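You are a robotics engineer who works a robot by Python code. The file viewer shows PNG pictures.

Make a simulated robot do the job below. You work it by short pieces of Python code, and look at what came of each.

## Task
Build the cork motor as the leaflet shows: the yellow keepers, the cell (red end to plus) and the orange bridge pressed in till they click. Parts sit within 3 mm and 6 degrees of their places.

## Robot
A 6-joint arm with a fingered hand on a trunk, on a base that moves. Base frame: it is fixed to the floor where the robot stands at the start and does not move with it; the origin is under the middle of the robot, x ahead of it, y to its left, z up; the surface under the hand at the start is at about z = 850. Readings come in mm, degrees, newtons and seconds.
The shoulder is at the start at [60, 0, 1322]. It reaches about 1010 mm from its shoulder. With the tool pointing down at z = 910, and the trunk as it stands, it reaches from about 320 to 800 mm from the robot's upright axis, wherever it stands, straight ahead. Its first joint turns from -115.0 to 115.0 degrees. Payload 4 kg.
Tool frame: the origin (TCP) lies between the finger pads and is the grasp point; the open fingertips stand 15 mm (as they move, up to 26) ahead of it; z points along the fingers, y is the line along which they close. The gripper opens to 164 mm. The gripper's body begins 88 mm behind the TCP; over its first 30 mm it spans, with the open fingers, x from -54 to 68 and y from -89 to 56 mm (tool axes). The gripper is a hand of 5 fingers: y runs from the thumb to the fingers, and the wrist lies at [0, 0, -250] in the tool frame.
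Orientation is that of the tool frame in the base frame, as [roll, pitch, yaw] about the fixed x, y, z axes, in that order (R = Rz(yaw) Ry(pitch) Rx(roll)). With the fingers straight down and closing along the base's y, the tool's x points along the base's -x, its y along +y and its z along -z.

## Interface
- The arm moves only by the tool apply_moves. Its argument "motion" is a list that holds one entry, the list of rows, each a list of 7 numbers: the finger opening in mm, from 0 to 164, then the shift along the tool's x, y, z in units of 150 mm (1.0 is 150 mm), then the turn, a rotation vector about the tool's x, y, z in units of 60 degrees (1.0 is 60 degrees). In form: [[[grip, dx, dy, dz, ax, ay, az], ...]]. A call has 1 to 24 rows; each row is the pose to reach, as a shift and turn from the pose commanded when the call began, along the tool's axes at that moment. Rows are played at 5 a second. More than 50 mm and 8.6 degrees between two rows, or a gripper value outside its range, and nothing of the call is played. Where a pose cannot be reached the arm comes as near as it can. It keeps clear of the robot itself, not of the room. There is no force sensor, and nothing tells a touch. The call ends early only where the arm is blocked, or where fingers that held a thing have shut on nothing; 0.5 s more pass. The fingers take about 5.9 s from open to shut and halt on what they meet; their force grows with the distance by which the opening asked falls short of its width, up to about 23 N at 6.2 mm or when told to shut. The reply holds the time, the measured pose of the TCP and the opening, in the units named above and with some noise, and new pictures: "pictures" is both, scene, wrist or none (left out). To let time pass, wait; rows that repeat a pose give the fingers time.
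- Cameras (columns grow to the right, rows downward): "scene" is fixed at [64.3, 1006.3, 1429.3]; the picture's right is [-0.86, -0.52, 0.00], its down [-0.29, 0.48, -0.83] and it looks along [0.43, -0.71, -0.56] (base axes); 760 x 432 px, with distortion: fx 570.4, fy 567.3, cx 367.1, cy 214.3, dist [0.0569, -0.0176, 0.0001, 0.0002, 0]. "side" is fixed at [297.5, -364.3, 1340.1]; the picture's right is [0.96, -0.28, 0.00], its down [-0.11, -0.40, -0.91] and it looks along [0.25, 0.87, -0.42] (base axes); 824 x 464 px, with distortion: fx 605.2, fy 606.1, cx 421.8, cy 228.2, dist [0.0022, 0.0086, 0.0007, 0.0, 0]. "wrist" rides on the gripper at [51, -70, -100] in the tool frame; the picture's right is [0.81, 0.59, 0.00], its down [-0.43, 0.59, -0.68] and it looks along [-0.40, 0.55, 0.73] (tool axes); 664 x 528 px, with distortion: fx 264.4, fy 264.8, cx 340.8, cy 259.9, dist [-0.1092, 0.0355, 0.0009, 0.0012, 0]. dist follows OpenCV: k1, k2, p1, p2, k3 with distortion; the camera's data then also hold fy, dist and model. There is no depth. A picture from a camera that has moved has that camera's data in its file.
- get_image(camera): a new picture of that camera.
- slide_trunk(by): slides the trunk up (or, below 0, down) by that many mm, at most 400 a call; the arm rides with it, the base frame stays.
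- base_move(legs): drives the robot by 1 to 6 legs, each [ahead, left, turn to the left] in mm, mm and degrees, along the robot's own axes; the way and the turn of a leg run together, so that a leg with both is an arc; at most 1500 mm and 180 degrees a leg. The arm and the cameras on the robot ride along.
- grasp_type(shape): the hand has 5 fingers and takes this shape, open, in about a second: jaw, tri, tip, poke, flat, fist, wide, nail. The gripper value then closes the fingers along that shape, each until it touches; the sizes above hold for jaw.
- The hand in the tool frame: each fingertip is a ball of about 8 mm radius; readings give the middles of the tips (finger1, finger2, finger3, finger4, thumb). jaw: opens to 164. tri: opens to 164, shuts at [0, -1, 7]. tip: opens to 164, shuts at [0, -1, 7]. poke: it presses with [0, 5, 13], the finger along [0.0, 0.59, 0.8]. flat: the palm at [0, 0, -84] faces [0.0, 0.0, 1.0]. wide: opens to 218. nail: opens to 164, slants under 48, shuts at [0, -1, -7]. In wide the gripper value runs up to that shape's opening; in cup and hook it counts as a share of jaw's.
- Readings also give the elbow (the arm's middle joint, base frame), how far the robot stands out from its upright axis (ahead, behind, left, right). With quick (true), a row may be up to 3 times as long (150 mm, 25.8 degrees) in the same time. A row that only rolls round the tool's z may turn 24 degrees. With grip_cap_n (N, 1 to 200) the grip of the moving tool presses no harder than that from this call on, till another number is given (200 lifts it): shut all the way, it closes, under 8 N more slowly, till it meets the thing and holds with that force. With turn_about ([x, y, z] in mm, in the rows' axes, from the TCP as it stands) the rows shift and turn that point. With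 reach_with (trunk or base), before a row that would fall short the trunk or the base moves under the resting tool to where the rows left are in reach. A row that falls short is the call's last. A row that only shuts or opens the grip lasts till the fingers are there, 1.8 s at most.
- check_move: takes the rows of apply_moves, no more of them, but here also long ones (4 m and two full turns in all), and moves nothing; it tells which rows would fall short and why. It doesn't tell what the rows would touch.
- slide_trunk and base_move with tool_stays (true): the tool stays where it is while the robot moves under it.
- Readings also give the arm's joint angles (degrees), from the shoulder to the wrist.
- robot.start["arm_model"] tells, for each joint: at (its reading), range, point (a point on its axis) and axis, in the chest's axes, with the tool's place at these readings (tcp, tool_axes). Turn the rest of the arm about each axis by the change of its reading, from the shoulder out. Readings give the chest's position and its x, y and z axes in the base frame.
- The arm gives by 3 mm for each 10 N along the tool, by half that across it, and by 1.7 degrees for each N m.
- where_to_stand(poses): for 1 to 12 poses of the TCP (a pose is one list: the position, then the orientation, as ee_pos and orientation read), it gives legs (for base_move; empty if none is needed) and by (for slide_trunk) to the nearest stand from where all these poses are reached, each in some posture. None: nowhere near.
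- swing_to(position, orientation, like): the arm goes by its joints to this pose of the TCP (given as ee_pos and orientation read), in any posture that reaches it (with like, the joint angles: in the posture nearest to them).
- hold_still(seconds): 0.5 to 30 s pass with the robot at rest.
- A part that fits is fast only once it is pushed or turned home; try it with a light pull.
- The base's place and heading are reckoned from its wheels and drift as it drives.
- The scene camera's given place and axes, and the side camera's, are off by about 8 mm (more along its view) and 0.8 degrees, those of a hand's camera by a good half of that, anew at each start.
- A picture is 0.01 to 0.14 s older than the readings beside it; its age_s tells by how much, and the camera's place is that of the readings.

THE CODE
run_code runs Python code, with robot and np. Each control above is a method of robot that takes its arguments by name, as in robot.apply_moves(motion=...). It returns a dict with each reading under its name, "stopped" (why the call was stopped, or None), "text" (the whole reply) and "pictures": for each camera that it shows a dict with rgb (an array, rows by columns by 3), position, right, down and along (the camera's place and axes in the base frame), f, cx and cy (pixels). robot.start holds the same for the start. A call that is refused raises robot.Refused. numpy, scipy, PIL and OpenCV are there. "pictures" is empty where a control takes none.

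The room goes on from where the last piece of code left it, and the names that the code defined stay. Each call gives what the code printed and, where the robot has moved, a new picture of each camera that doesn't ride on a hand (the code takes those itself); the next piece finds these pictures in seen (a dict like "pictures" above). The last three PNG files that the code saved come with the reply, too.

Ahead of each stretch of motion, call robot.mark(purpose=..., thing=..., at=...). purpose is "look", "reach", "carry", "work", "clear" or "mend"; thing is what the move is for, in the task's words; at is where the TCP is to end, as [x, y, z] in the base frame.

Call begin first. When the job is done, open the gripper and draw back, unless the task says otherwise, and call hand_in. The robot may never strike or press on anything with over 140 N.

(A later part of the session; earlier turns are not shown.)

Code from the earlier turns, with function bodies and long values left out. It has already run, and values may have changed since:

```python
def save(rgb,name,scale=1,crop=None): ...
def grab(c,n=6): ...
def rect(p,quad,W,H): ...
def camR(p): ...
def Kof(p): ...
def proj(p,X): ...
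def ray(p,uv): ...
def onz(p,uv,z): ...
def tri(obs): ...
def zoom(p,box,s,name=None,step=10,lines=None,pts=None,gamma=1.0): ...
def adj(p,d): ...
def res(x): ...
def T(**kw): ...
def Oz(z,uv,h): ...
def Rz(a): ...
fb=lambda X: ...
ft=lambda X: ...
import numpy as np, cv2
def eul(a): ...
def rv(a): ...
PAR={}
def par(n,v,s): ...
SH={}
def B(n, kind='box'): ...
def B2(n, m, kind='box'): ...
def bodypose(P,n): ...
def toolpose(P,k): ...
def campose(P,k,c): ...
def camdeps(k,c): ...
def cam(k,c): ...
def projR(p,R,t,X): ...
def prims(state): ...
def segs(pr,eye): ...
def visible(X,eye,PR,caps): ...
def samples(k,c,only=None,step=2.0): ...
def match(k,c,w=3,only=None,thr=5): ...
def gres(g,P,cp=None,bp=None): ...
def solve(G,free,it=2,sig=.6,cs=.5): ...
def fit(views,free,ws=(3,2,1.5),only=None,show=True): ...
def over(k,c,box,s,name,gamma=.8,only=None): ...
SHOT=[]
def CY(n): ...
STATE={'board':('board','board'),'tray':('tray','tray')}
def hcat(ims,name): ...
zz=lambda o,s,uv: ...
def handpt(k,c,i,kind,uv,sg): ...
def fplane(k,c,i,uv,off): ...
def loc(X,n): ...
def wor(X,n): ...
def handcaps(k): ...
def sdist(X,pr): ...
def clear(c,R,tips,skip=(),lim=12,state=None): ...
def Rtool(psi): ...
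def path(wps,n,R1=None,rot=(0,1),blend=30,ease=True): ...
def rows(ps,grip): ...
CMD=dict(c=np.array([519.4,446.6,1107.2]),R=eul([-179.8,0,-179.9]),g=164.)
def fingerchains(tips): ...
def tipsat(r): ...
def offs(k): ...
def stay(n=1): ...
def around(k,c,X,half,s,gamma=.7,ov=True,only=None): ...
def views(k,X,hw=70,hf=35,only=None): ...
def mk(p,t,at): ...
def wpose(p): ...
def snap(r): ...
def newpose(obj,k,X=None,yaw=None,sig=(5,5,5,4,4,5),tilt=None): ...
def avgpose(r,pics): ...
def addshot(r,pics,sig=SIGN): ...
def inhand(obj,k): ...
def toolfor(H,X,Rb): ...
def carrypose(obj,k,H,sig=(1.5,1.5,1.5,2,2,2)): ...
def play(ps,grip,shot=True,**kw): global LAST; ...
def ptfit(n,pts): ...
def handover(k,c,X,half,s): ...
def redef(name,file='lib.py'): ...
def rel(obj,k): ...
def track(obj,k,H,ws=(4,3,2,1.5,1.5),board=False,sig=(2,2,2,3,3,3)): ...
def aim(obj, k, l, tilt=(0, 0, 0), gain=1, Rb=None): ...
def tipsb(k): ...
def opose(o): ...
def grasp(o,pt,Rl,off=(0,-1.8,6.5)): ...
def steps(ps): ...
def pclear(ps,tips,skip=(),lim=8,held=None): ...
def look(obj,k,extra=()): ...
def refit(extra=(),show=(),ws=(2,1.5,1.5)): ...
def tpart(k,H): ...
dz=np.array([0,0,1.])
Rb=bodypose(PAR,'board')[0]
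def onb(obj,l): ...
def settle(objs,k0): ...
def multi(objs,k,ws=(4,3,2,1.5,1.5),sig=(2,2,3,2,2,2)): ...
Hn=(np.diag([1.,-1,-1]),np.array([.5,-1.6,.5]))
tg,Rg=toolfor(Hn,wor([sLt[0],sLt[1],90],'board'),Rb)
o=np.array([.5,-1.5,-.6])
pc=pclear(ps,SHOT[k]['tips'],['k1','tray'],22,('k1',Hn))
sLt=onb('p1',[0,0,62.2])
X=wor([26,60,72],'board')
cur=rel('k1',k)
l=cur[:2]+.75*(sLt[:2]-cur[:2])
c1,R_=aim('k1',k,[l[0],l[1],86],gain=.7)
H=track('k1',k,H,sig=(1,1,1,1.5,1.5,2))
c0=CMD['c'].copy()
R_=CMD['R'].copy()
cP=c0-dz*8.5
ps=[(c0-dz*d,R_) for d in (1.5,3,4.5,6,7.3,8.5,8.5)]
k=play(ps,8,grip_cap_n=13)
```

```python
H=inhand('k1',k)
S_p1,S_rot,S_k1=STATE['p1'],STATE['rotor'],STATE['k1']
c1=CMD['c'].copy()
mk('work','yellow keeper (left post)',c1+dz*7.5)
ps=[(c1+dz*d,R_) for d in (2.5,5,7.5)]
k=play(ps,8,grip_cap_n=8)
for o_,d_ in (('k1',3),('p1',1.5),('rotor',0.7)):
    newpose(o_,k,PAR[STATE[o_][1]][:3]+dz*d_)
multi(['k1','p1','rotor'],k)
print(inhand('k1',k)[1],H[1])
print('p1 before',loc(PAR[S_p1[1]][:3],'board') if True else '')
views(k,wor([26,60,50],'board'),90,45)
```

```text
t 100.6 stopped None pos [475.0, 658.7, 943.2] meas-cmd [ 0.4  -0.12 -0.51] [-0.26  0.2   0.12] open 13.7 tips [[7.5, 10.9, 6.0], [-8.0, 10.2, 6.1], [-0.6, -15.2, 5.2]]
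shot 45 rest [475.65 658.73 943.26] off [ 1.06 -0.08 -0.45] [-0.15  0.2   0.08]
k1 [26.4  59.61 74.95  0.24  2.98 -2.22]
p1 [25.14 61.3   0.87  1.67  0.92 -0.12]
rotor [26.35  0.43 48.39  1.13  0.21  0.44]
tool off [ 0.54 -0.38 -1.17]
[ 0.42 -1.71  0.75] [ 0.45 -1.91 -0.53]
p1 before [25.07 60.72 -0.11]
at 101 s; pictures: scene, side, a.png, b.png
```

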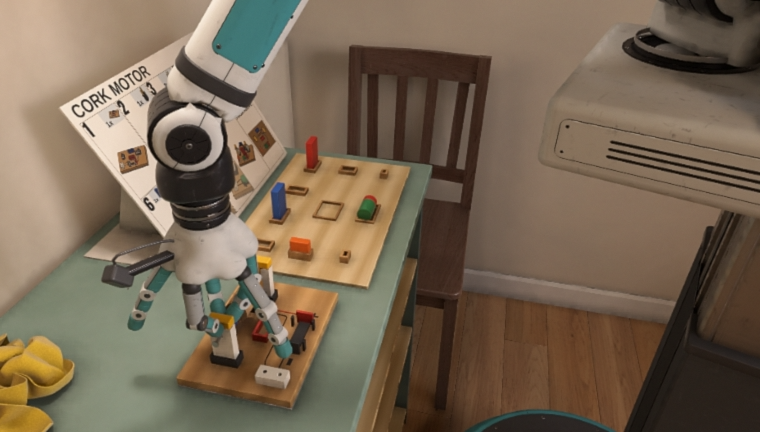

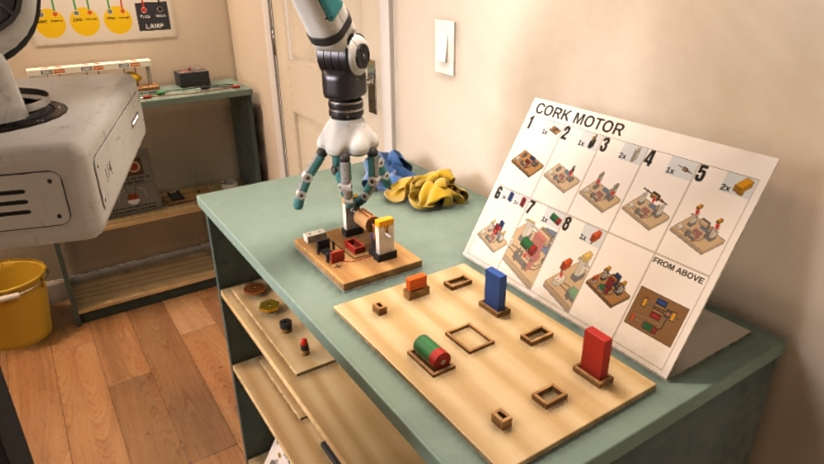

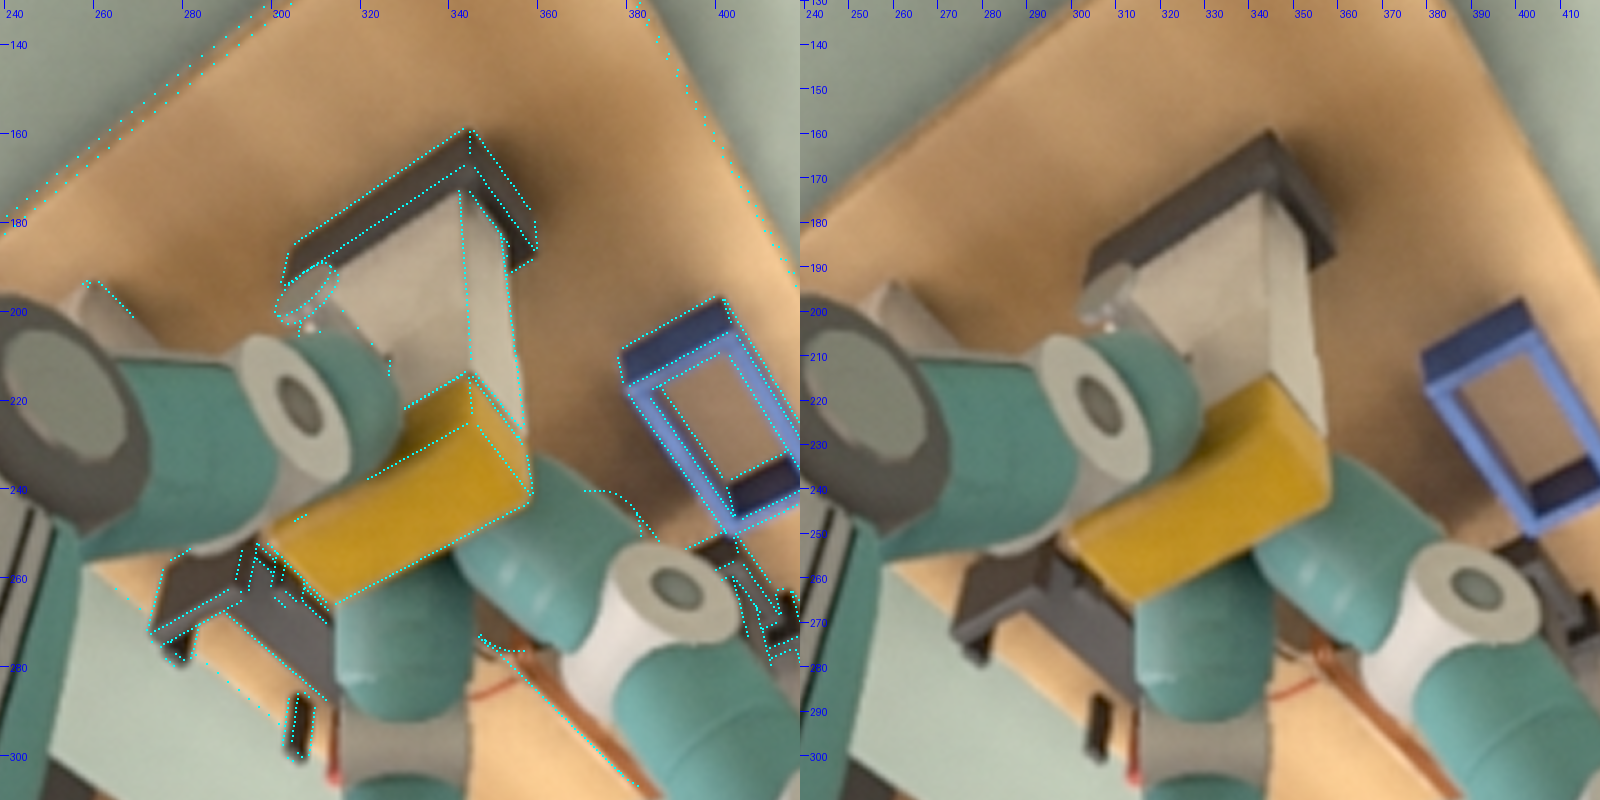

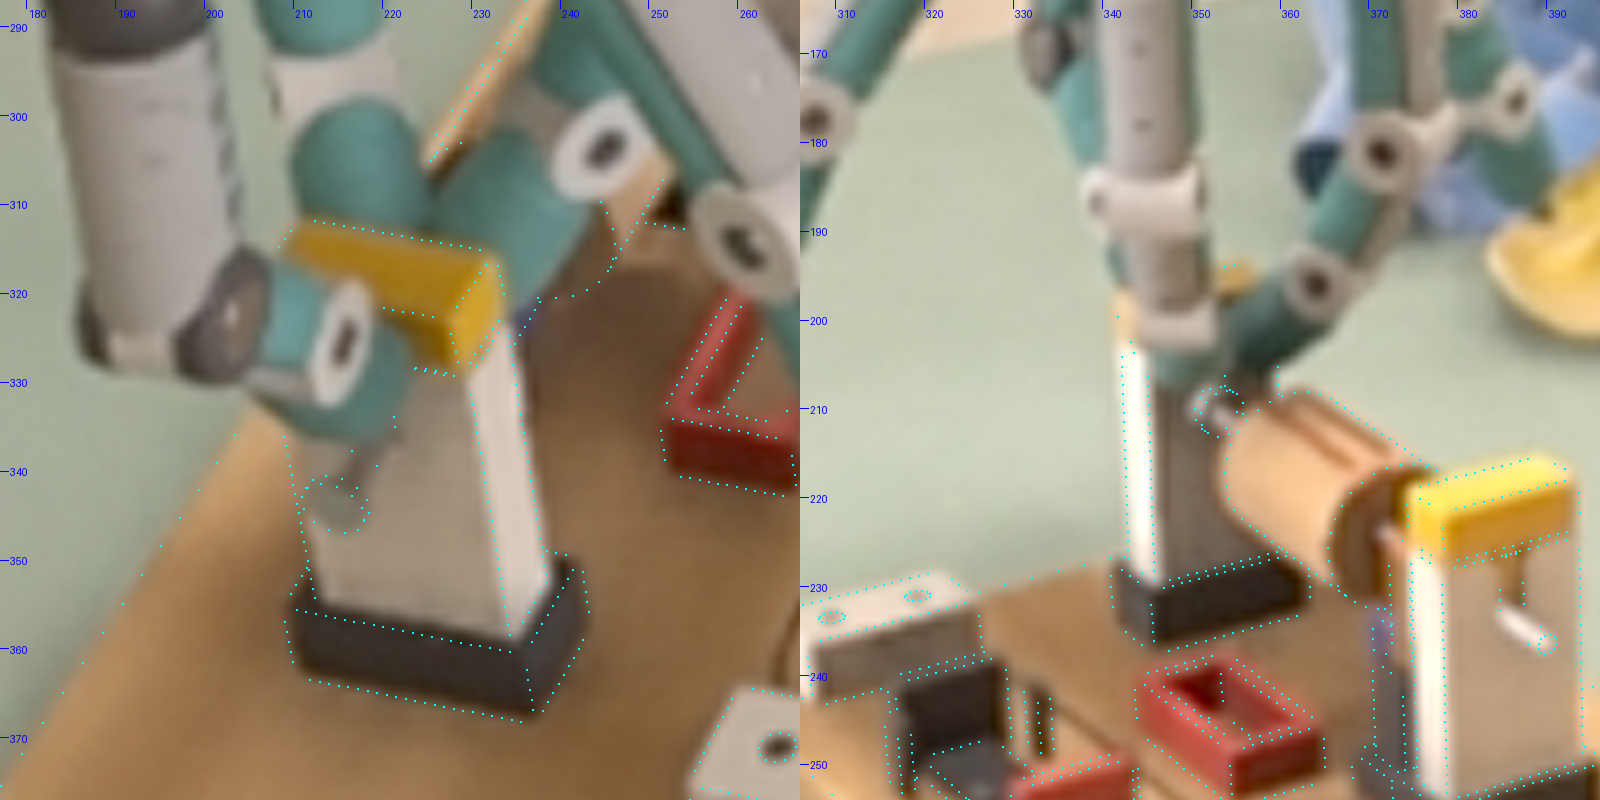

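```python
mk('work','yellow keeper (left post)',c1+dz*9.7)
k=play([(c1+dz*9.7,R_)],8)
for o_,d_ in (('k1',2.2),('p1',1.1),('rotor',0.5)):
    newpose(o_,k,PAR[STATE[o_][1]][:3]+dz*d_)
multi(['k1','p1','rotor'],k)
print(inhand('k1',k)[1],H[1])
views(k,wor([26,60,50],'board'),90,45)
```

```text
t 101.1 stopped None pos [475.0, 656.3, 944.0] meas-cmd [ 0.4  -2.52 -1.91] [-0.22  0.1   0.12] open 13.1 tips [[8.3, 10.9, 6.1], [-8.0, 10.2, 6.1], [-0.6, -15.2, 5.2]]
shot 46 rest [475.15 657.03 944.13] off [ 0.55 -1.79 -1.78] [-0.13  0.1   0.01]
k1 [26.17 58.9  76.94  0.52  3.01 -2.54]
p1 [25.06 60.83  2.9   1.88  0.78 -0.09]
rotor [26.07 -0.02 49.49  1.93  0.22  0.44]
tool off [ 0.39 -1.25 -1.45]
[ 0.59 -1.8   0.68] [ 0.45 -1.91 -0.53]
at 101 s; pictures: scene, side, a.png, b.png
```

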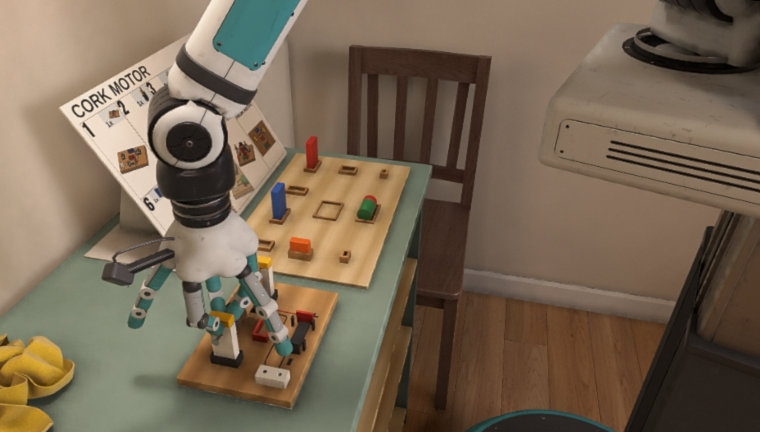

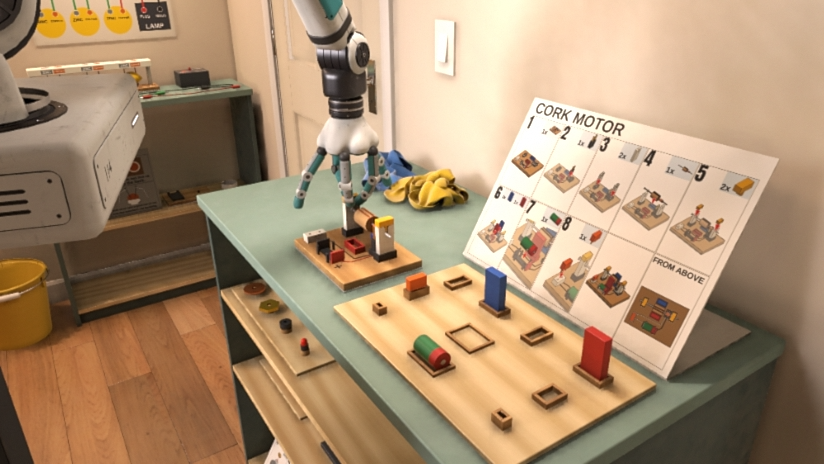

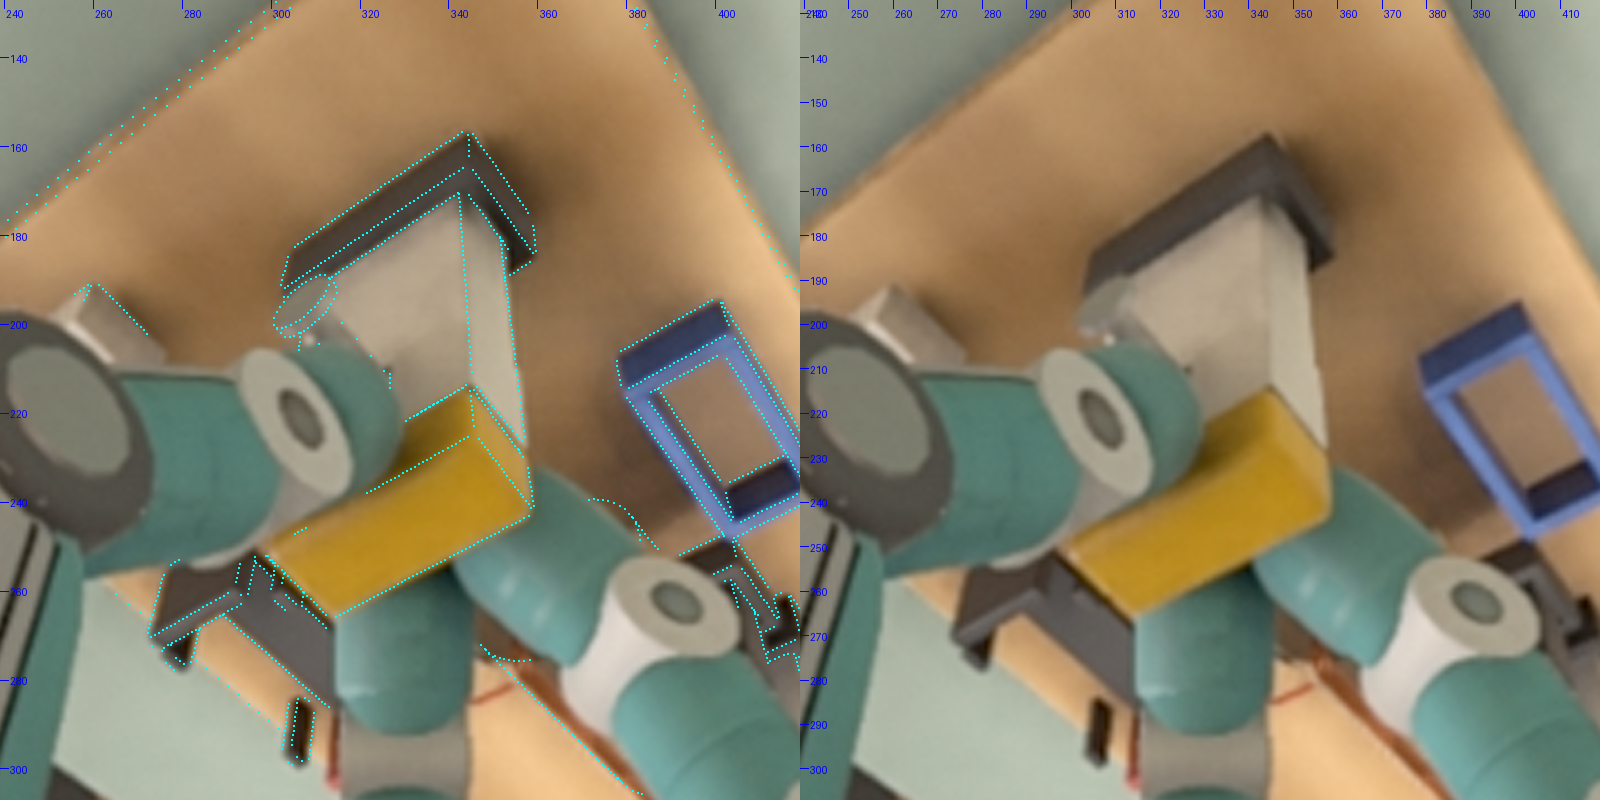

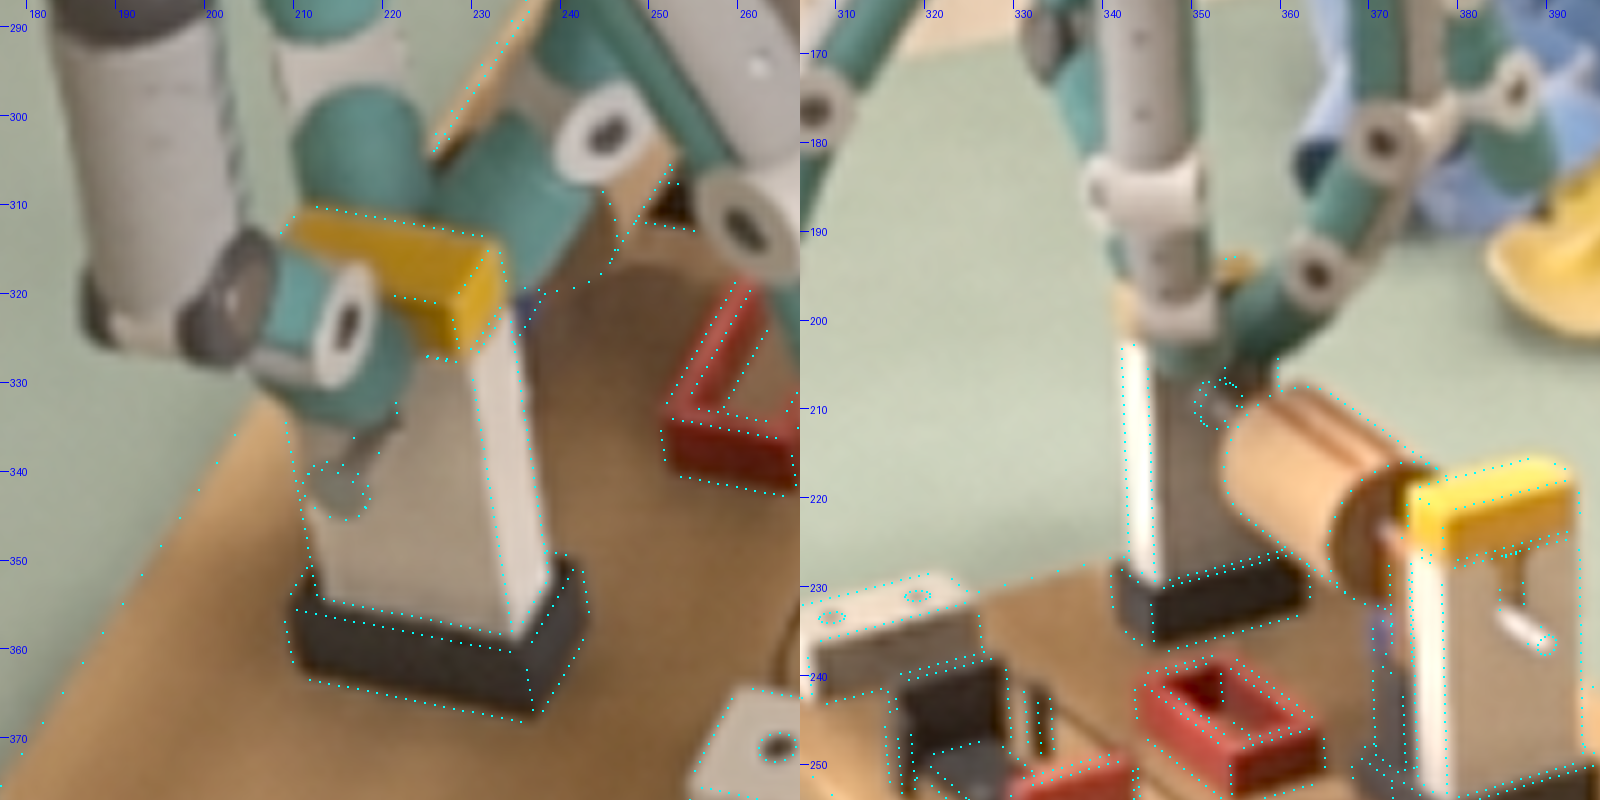

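```python
c2=c1+dz*4.8+Rb@np.array([-0.3,0.5,0])
mk('work','yellow keeper (left post)',c2)
play([((CMD['c']+c2)/2,R_),(c2,R_)],8,shot=False)
mk('clear','yellow keeper (left post)',c2)
k=play(stay(1),25)
STATE['p1'],STATE['rotor'],STATE['k1']=S_p1,S_rot,S_k1
for o_ in ('p1','rotor','k1'): SHOT[k]['state'][o_]=STATE[o_]
multi(['k1','p1','rotor'],k)
views(k,wor([26,60,50],'board'),90,45)
print(set(p['obj'] for p in prims(STATE)))
print({n:[kk for kk,_,_ in SH[n]] for n in SH})
print(STATE)
print(PAR[STATE['blue'][1]],PAR[STATE['red'][1]],[fn(PAR) for _,_,fn in SH[STATE['blue'][0]]])
print([fn(PAR) for _,_,fn in SH[STATE['rotor'][0]]])
```

```text
t 101.9 stopped None pos [473.0, 657.4, 941.1] meas-cmd [-1.17 -1.81  0.09] [-0.22  0.1   0.12] open 13.1 tips [[8.2, 10.5, 5.6], [-8.0, 10.2, 6.1], [-0.6, -15.2, 5.2]]
t 103.4 stopped None pos [473.2, 658.3, 939.9] meas-cmd [-0.97 -0.91 -1.11] [-0.26  0.2   0.12] open 25.2 tips [[11.3, 16.1, 5.9], [-13.0, 15.9, 5.5], [0.1, -19.7, 6.2]]
shot 47 rest [473.98 658.9  940.24] off [-0.19 -0.31 -0.77] [-0.12  0.15  0.07]
k1 [25.67 60.08 73.54 -1.82  2.54 -2.01]
p1 [25.32 61.08 -0.5   1.4   0.16 -0.09]
rotor [25.98  0.93 47.77  0.78  0.26  0.47]
tool off [-0.97 -1.17 -0.71]
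{'tray', 'red', 'p1', 'k2', 'k1', 'rotor', 'p2', 'board', 'cell', 'blue', 'brush', 'bridge'}
{'board': ['box', 'frame', 'frame', 'frame', 'frame', 'frame', 'box', 'disc', 'box', 'box', 'box', 'disc', 'box', 'box', 'box', 'box'], 'tray': ['box', 'frame', 'frame', 'frame', 'frame', 'frame', 'frame', 'frame', 'box', 'box', 'box'], 'mag': ['box'], 'post': ['box', 'box', 'box'], 'brush': ['box', 'box', 'box'], 'keeper': ['box'], 'bridge': ['box'], 'cell': ['cyl'], 'rotor': ['cyl', 'cyl', 'cyl', 'cyl', 'cyl', 'cyl']}
{'board': ('board', 'board'), 'tray': ('tray', 'tray'), 'p1': ('post', 'p1_47'), 'p2': ('post', 'p2_39'), 'red': ('mag', 'red_0'), 'blue': ('mag', 'blue_0'), 'brush': ('brush', 'brush_s30'), 'rotor': ('rotor', 'rotor_47'), 'cell': ('cell', 'cell_0'), 'bridge': ('bridge', 'bridge_0'), 'k1': ('keeper', 'k1_47'), 'k2': ('keeper', 'k2_39')}
[628.76 352.97 856.69  -0.16   0.03  16.91] [685.05 171.01 856.69  -0.18   0.    16.2 ] [([0, 0, np.float64(31.85539067397509)], array([ 6.73, 16.41, 31.86]), 0)]
[([0, 0, 0], [np.float64(15.009682913988238), np.float64(21.062654246165213), np.float64(15.009682913988238)], 0), ([0, np.float64(0.34221512855916947), 0], [np.float64(1.9605251235926353), np.float64(78.15619354817873), np.float64(1.9605251235926353)], 0), ([0, np.float64(-39.0553594591372), 0], [np.float64(6.0262799050920925), np.float64(8.028839470880843), np.float64(6.0262799050920925)], 0), ([0, np.float64(51.59258648942394), 0], [np.float64(4.931066073621344), np.float64(1.3171879112374698), np.float64(4.931066073621344)], 0), ([0, np.float64(-51.54590780351739), 0], [np.float64(4.969462186006542), np.float64(1.3210577439315168), np.float64(4.969462186006542)], 0), ([0, np.float64(79.00401861425892), 0], [np.float64(4.514929376649851), np.float64(0.7367767972890515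), np.float64(4.514929376649851)], 0)]
at 103 s; pictures: scene, side, a.png, b.png
```

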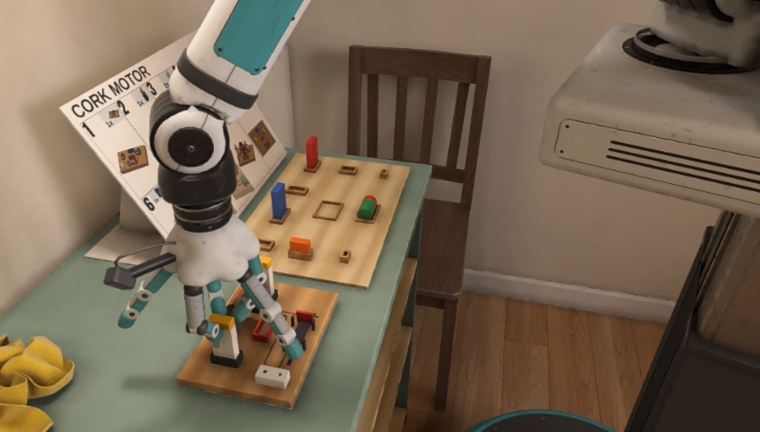

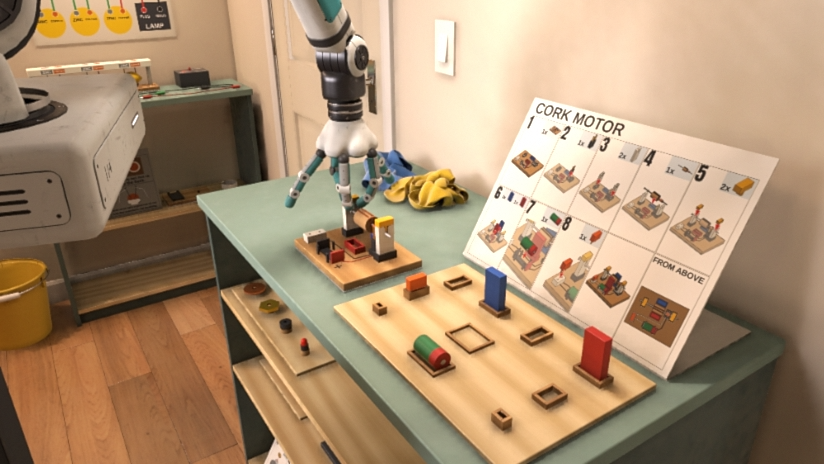

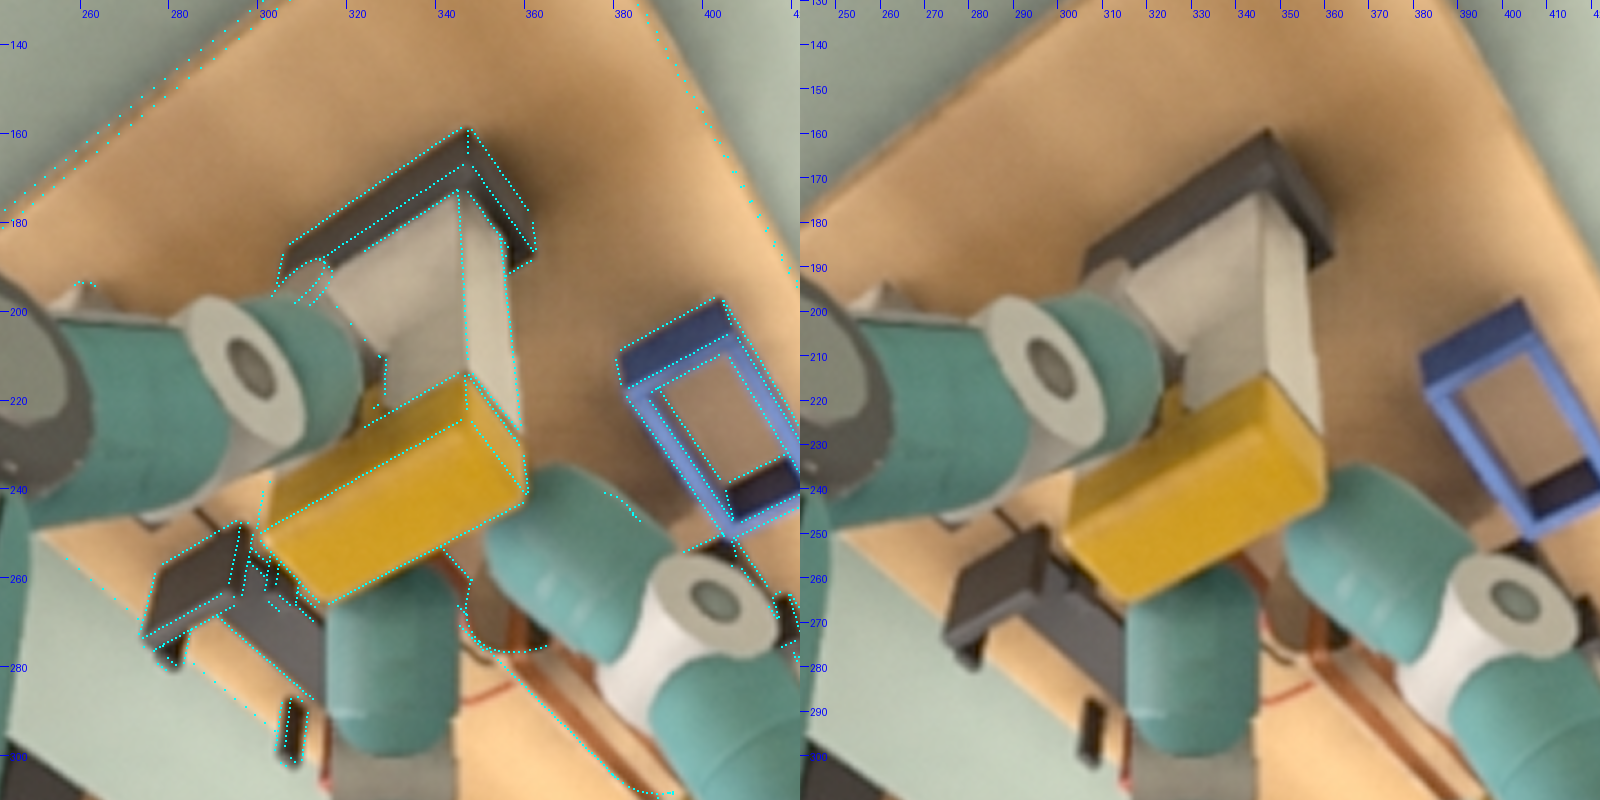

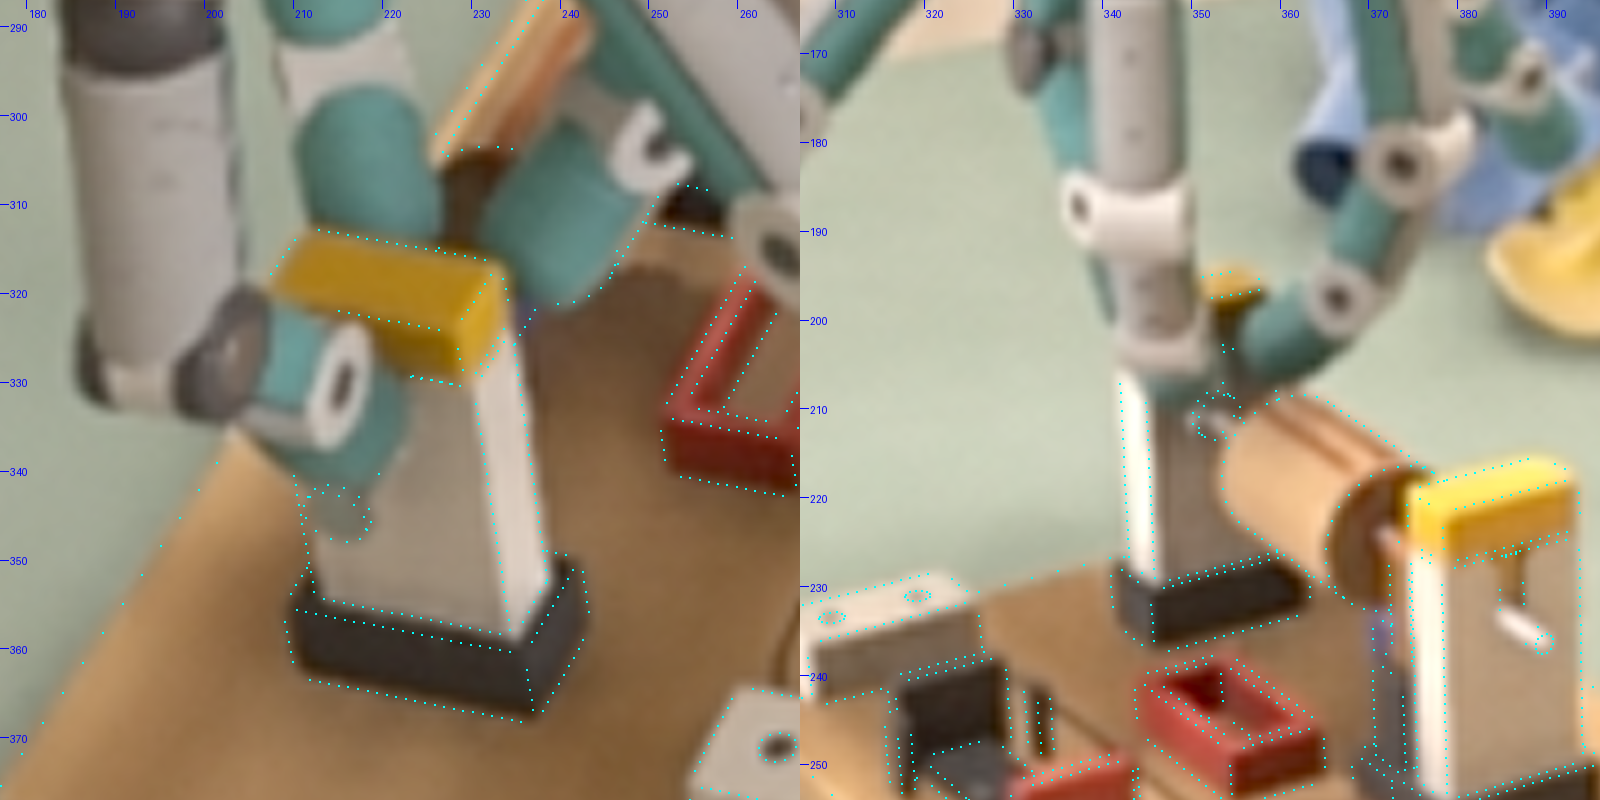

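```python
def ray_n(cam,u,v):
    p=seen[cam]; d=np.array(p['along'])+np.array(p['right'])*(u-p['cx'])/p['f']+np.array(p['down'])*(v-p['cy'])/p['f']
    return np.array(p['position']),d/np.linalg.norm(d)
def onz(cam,u,v,z):
    o,d=ray_n(cam,u,v); return o+d*(z-o[2])/d[2]
def tri2(a,b):
    A=np.zeros((3,3));B=np.zeros(3)
    for o,d in (a,b):
        M=np.eye(3)-np.outer(d,d);A+=M;B+=M@o
    return np.linalg.solve(A,B)
BL=onz('side',462,254,850);BR=onz('side',669,377,850);TL=tri2(ray_n('side',535,97),ray_n('scene',62,109))
print(BL,BR,TL,[loc(x,'tray') for x in (BL,BR,TL)])
print(loc(PAR['blue_0'][:3],'tray'),loc(PAR['red_0'][:3],'tray'))
RLm=Rtool(-90)
g,Rg=grasp('blue',[0,0,63.7-5.5],RLm)
print(g,Rg)
c0=CMD['c'].copy()
hov=g+dz*24
ps=path([c0+dz*45,hov+dz*35,hov],17,Rg,rot=(0.1,0.93),blend=[22,25])
print(steps(ps)); print(pclear(ps,tipsat(20.5),lim=12))
print(np.array([p[0] for p in ps]))
print(robot.check_move(motion=[rows(ps,25)])['text'])
# clearance at placing
for ins,tl in ((4,0),(5,3),(6,3),(6,4)):
    Rm=Rb@rv([0,tl,0]); Xb=wor([52.8,-0.4,12-ins],'board')
    Rt=Rm@RLm; ct=Xb+Rm@np.array([0,0,58.2])-Rt@np.array([0,-1.8,6.5])
    print(ins,tl,clear(ct,Rt,tipsat(16.4),('blue',),6))
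```

```text
[632.6  540.85 850.  ] [769.84 144.23 850.  ] [ 785.2   602.39 1113.88] [array([129.5 , 228.13,  -6.69]), array([ 143.82, -191.32,   -6.91]), array([293.55, 241.85, 257.13])]
[70.49 49.71 -0.07] [  70.69 -140.76   -0.17]
[630.51 353.66 921.39] [[-0.29  0.96  0.  ]
 [ 0.96  0.29  0.  ]
 [ 0.    0.   -1.  ]]
(np.float64(35.7), np.float64(7.5))
[((1, 'k1', 0), (2.1, 0)), ((2, 'k1', 0), (3.3, 0)), ((4, 'k1', 0), (4.5, 0)), ((1, 'p1', 0), (5.1, 0)), ((2, 'p1', 0), (5.3, 0)), ((4, 'rotor', 5), (7.0, 0)), ((1, 'p1', 2), (7.1, 0)), ((2, 'p1', 2), (7.2, 0)), ((4, 'p1', 0), (7.3, 0)), ((4, 'p1', 2), (7.4, 0)), ((4, 'p1', 1), (9.1, 0)), ((4, 'rotor', 1), (9.5, 0)), ((1, 'p1', 1), (10.0, 0)), ((2, 'p1', 1), (10.1, 0))]
[[474.17 659.21 945.06]
 [474.17 659.21 956.53]
 [474.9  657.77 974.27]
 [483.4  641.17 985.6 ]
 [496.07 616.41 985.22]
 [510.31 588.57 984.71]
 [525.69 558.52 984.16]
 [541.74 527.15 983.58]
 [558.02 495.33 983.  ]
 [574.07 463.96 982.42]
 [589.45 433.91 981.87]
 [603.7  406.07 981.35]
 [616.36 381.31 980.9 ]
 [626.59 361.33 976.18]
 [630.34 354.   960.89]
 [630.51 353.66 949.43]
 [630.51 353.66 945.39]]
every row is in reach
fingertips at the last pose, as now bent (base frame): [[566.0, 444.0, 950.0], [642.0, 368.0, 939.0], [649.0, 346.0, 939.0], [628.0, 242.0, 950.0], [611.0, 346.0, 939.0]]
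4 0 [((4, 'rotor', 0), -1.5)]
5 3 [((4, 'rotor', 0), 0.1)]
6 3 [((4, 'rotor', 0), -0.6)]
6 4 [((4, 'rotor', 0), 0.2)]
at 103 s; pictures: scene, side
```

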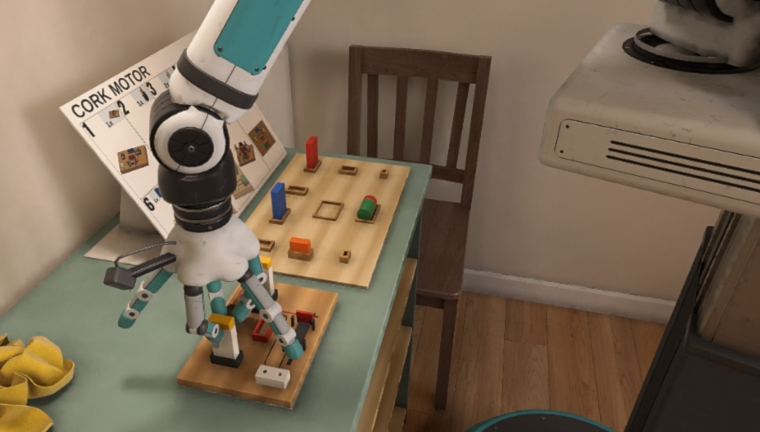

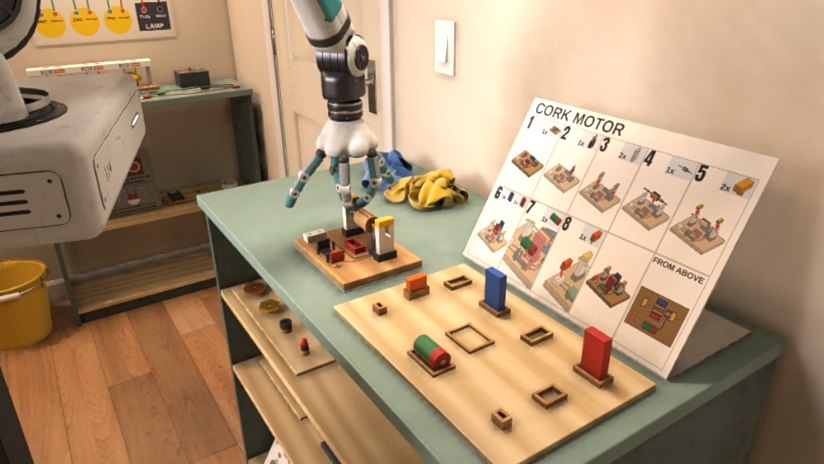

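```python
mk('reach','blue magnet',g)
k=play(ps,25)
o,oR=look('blue',k)
views(k,PAR['blue_0'][:3]+dz*40,90,40)
```

```text
t 107.3 stopped None pos [632.2, 352.0, 944.5] meas-cmd [ 1.69 -1.66 -0.89] [-0.15  0.16  0.19] open 25.2 tips [[11.3, 16.1, 5.9], [-13.0, 15.9, 5.5], [0.1, -19.7, 6.2]]
shot 48 rest [632.03 352.26 944.02] off [ 1.51 -1.4  -1.37] [-0.11  0.22  0.21]
blue [628.81 353.   856.52  -0.13  -0.05  16.85] [0.14 0.12 0.13 0.15 0.16 0.18] tool off [ 1.9  -1.82 -0.88] [-0.12  0.32  0.18] n [ 0.39 -0.42  0.49 -0.01  0.09 -0.04]
at 107 s; pictures: scene, side, a.png, b.png
```

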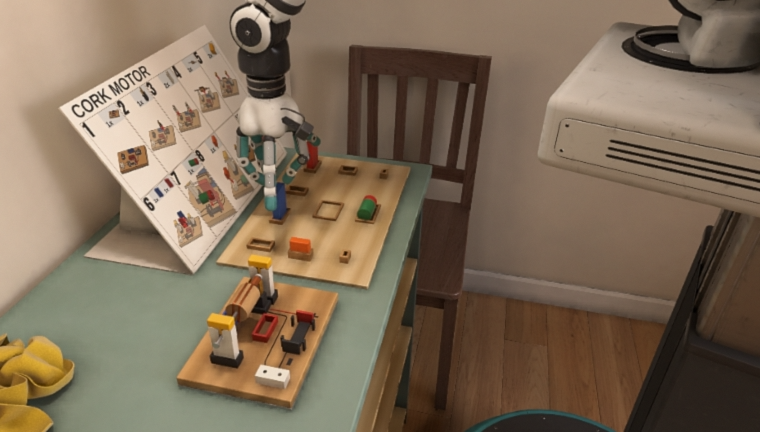

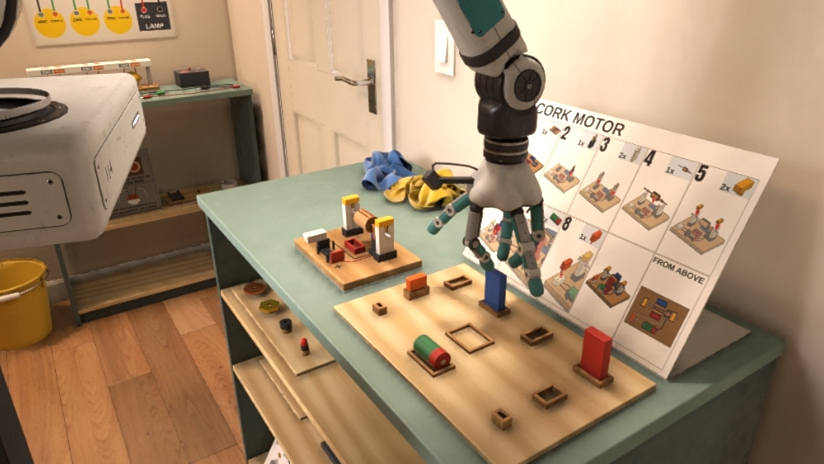

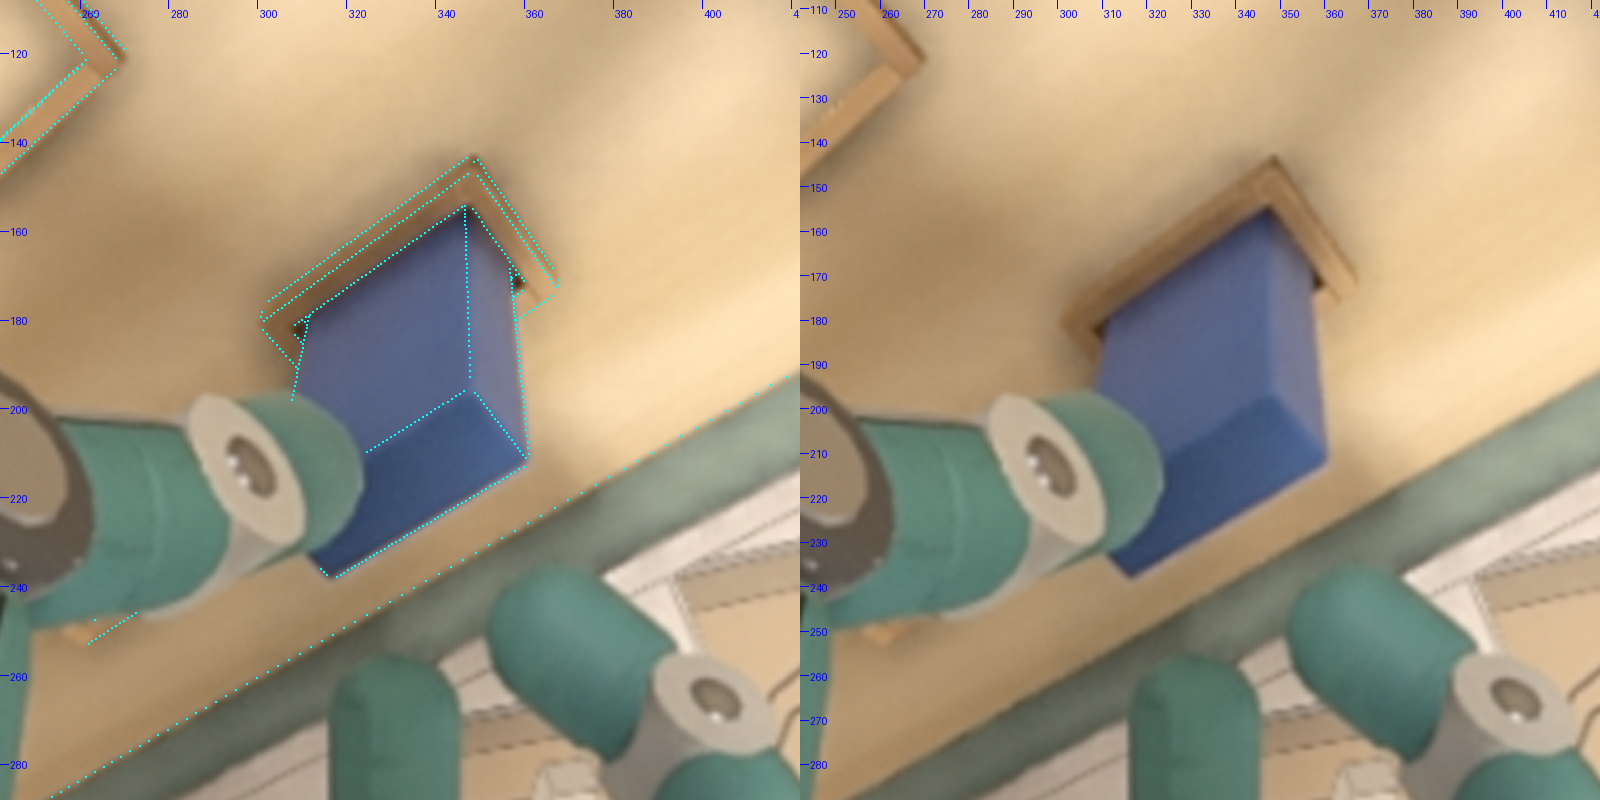

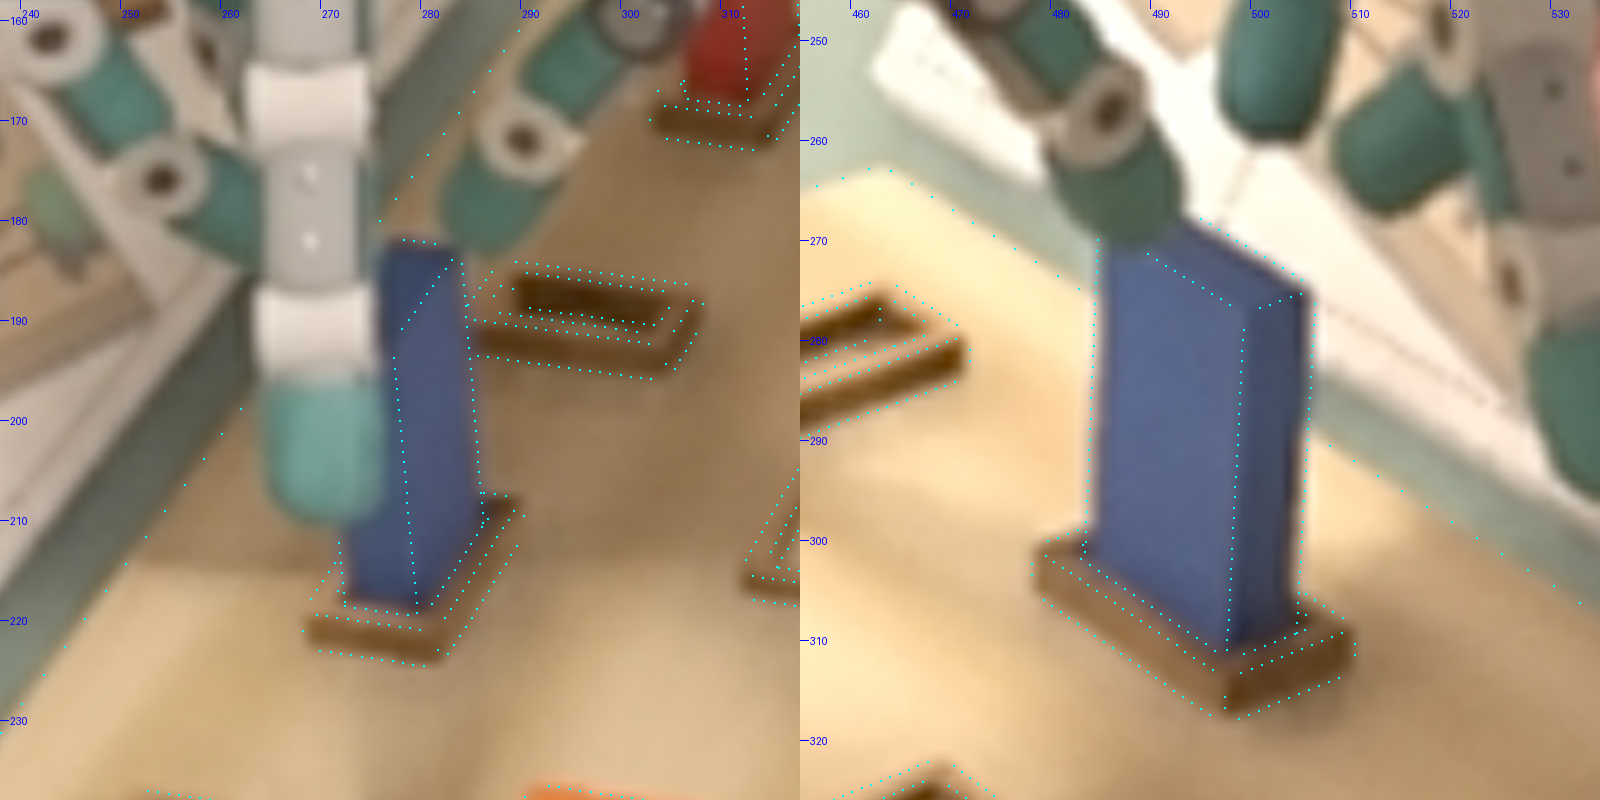

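```python
g,Rg=grasp('blue',[0,0,63.7-5.5],RLm,off=(0,-1.8,6.0))
gc=g-o*0.8; Rc=oR.T@Rg
ps=path([gc+dz*10,gc],4,Rc,blend=[5])
print(steps(ps))
mk('reach','blue magnet',gc)
play(ps,25,shot=False)
k=play(stay(2),8,grip_cap_n=8)
H=track('blue',k,None,sig=(1,1,0.5,2,2,2))
print(tpart(k,H))
views(k,PAR['blue_0'][:3]+dz*45,80,40)
```

```text
(np.float64(8.3), np.float64(0.1))
t 108.7 stopped None pos [629.5, 354.9, 920.7] meas-cmd [ 0.55 -0.21 -0.73] [-0.06  0.12  0.03] open 25.2 tips [[11.3, 16.1, 5.9], [-13.0, 15.9, 5.5], [0.1, -19.7, 6.2]]
t 110.2 stopped None pos [629.5, 354.9, 920.2] meas-cmd [ 0.55 -0.21 -1.23] [-0.09  0.22  0.03] open 15.5 tips [[8.3, 11.7, 5.9], [-8.4, 11.9, 5.7], [-0.5, -14.2, 6.3]]
shot 49 rest [630.06 354.89 920.74] off [ 1.11 -0.22 -0.68] [-0.09  0.23  0.01]
(49, 'scene', 1181, 0.17) (49, 'side', 1356, 0.15) (49, 'wrist', 983, 0.28) 
blue on board [  85.92 -278.46  -10.24    0.59    0.11   -0.9 ] sd [0.22 0.15 0.23 0.2  0.29 0.38] | tool off [ 0.83 -1.31 -0.98] [-0.14  0.08 -0.03] | in hand [-0.03 -0.82 63.79] 
[[ 12.09   9.18  57.86]
 [ 12.54  -7.51  58.25]
 [-13.67  -0.    57.43]]
at 110 s; pictures: scene, side, a.png, b.png
```

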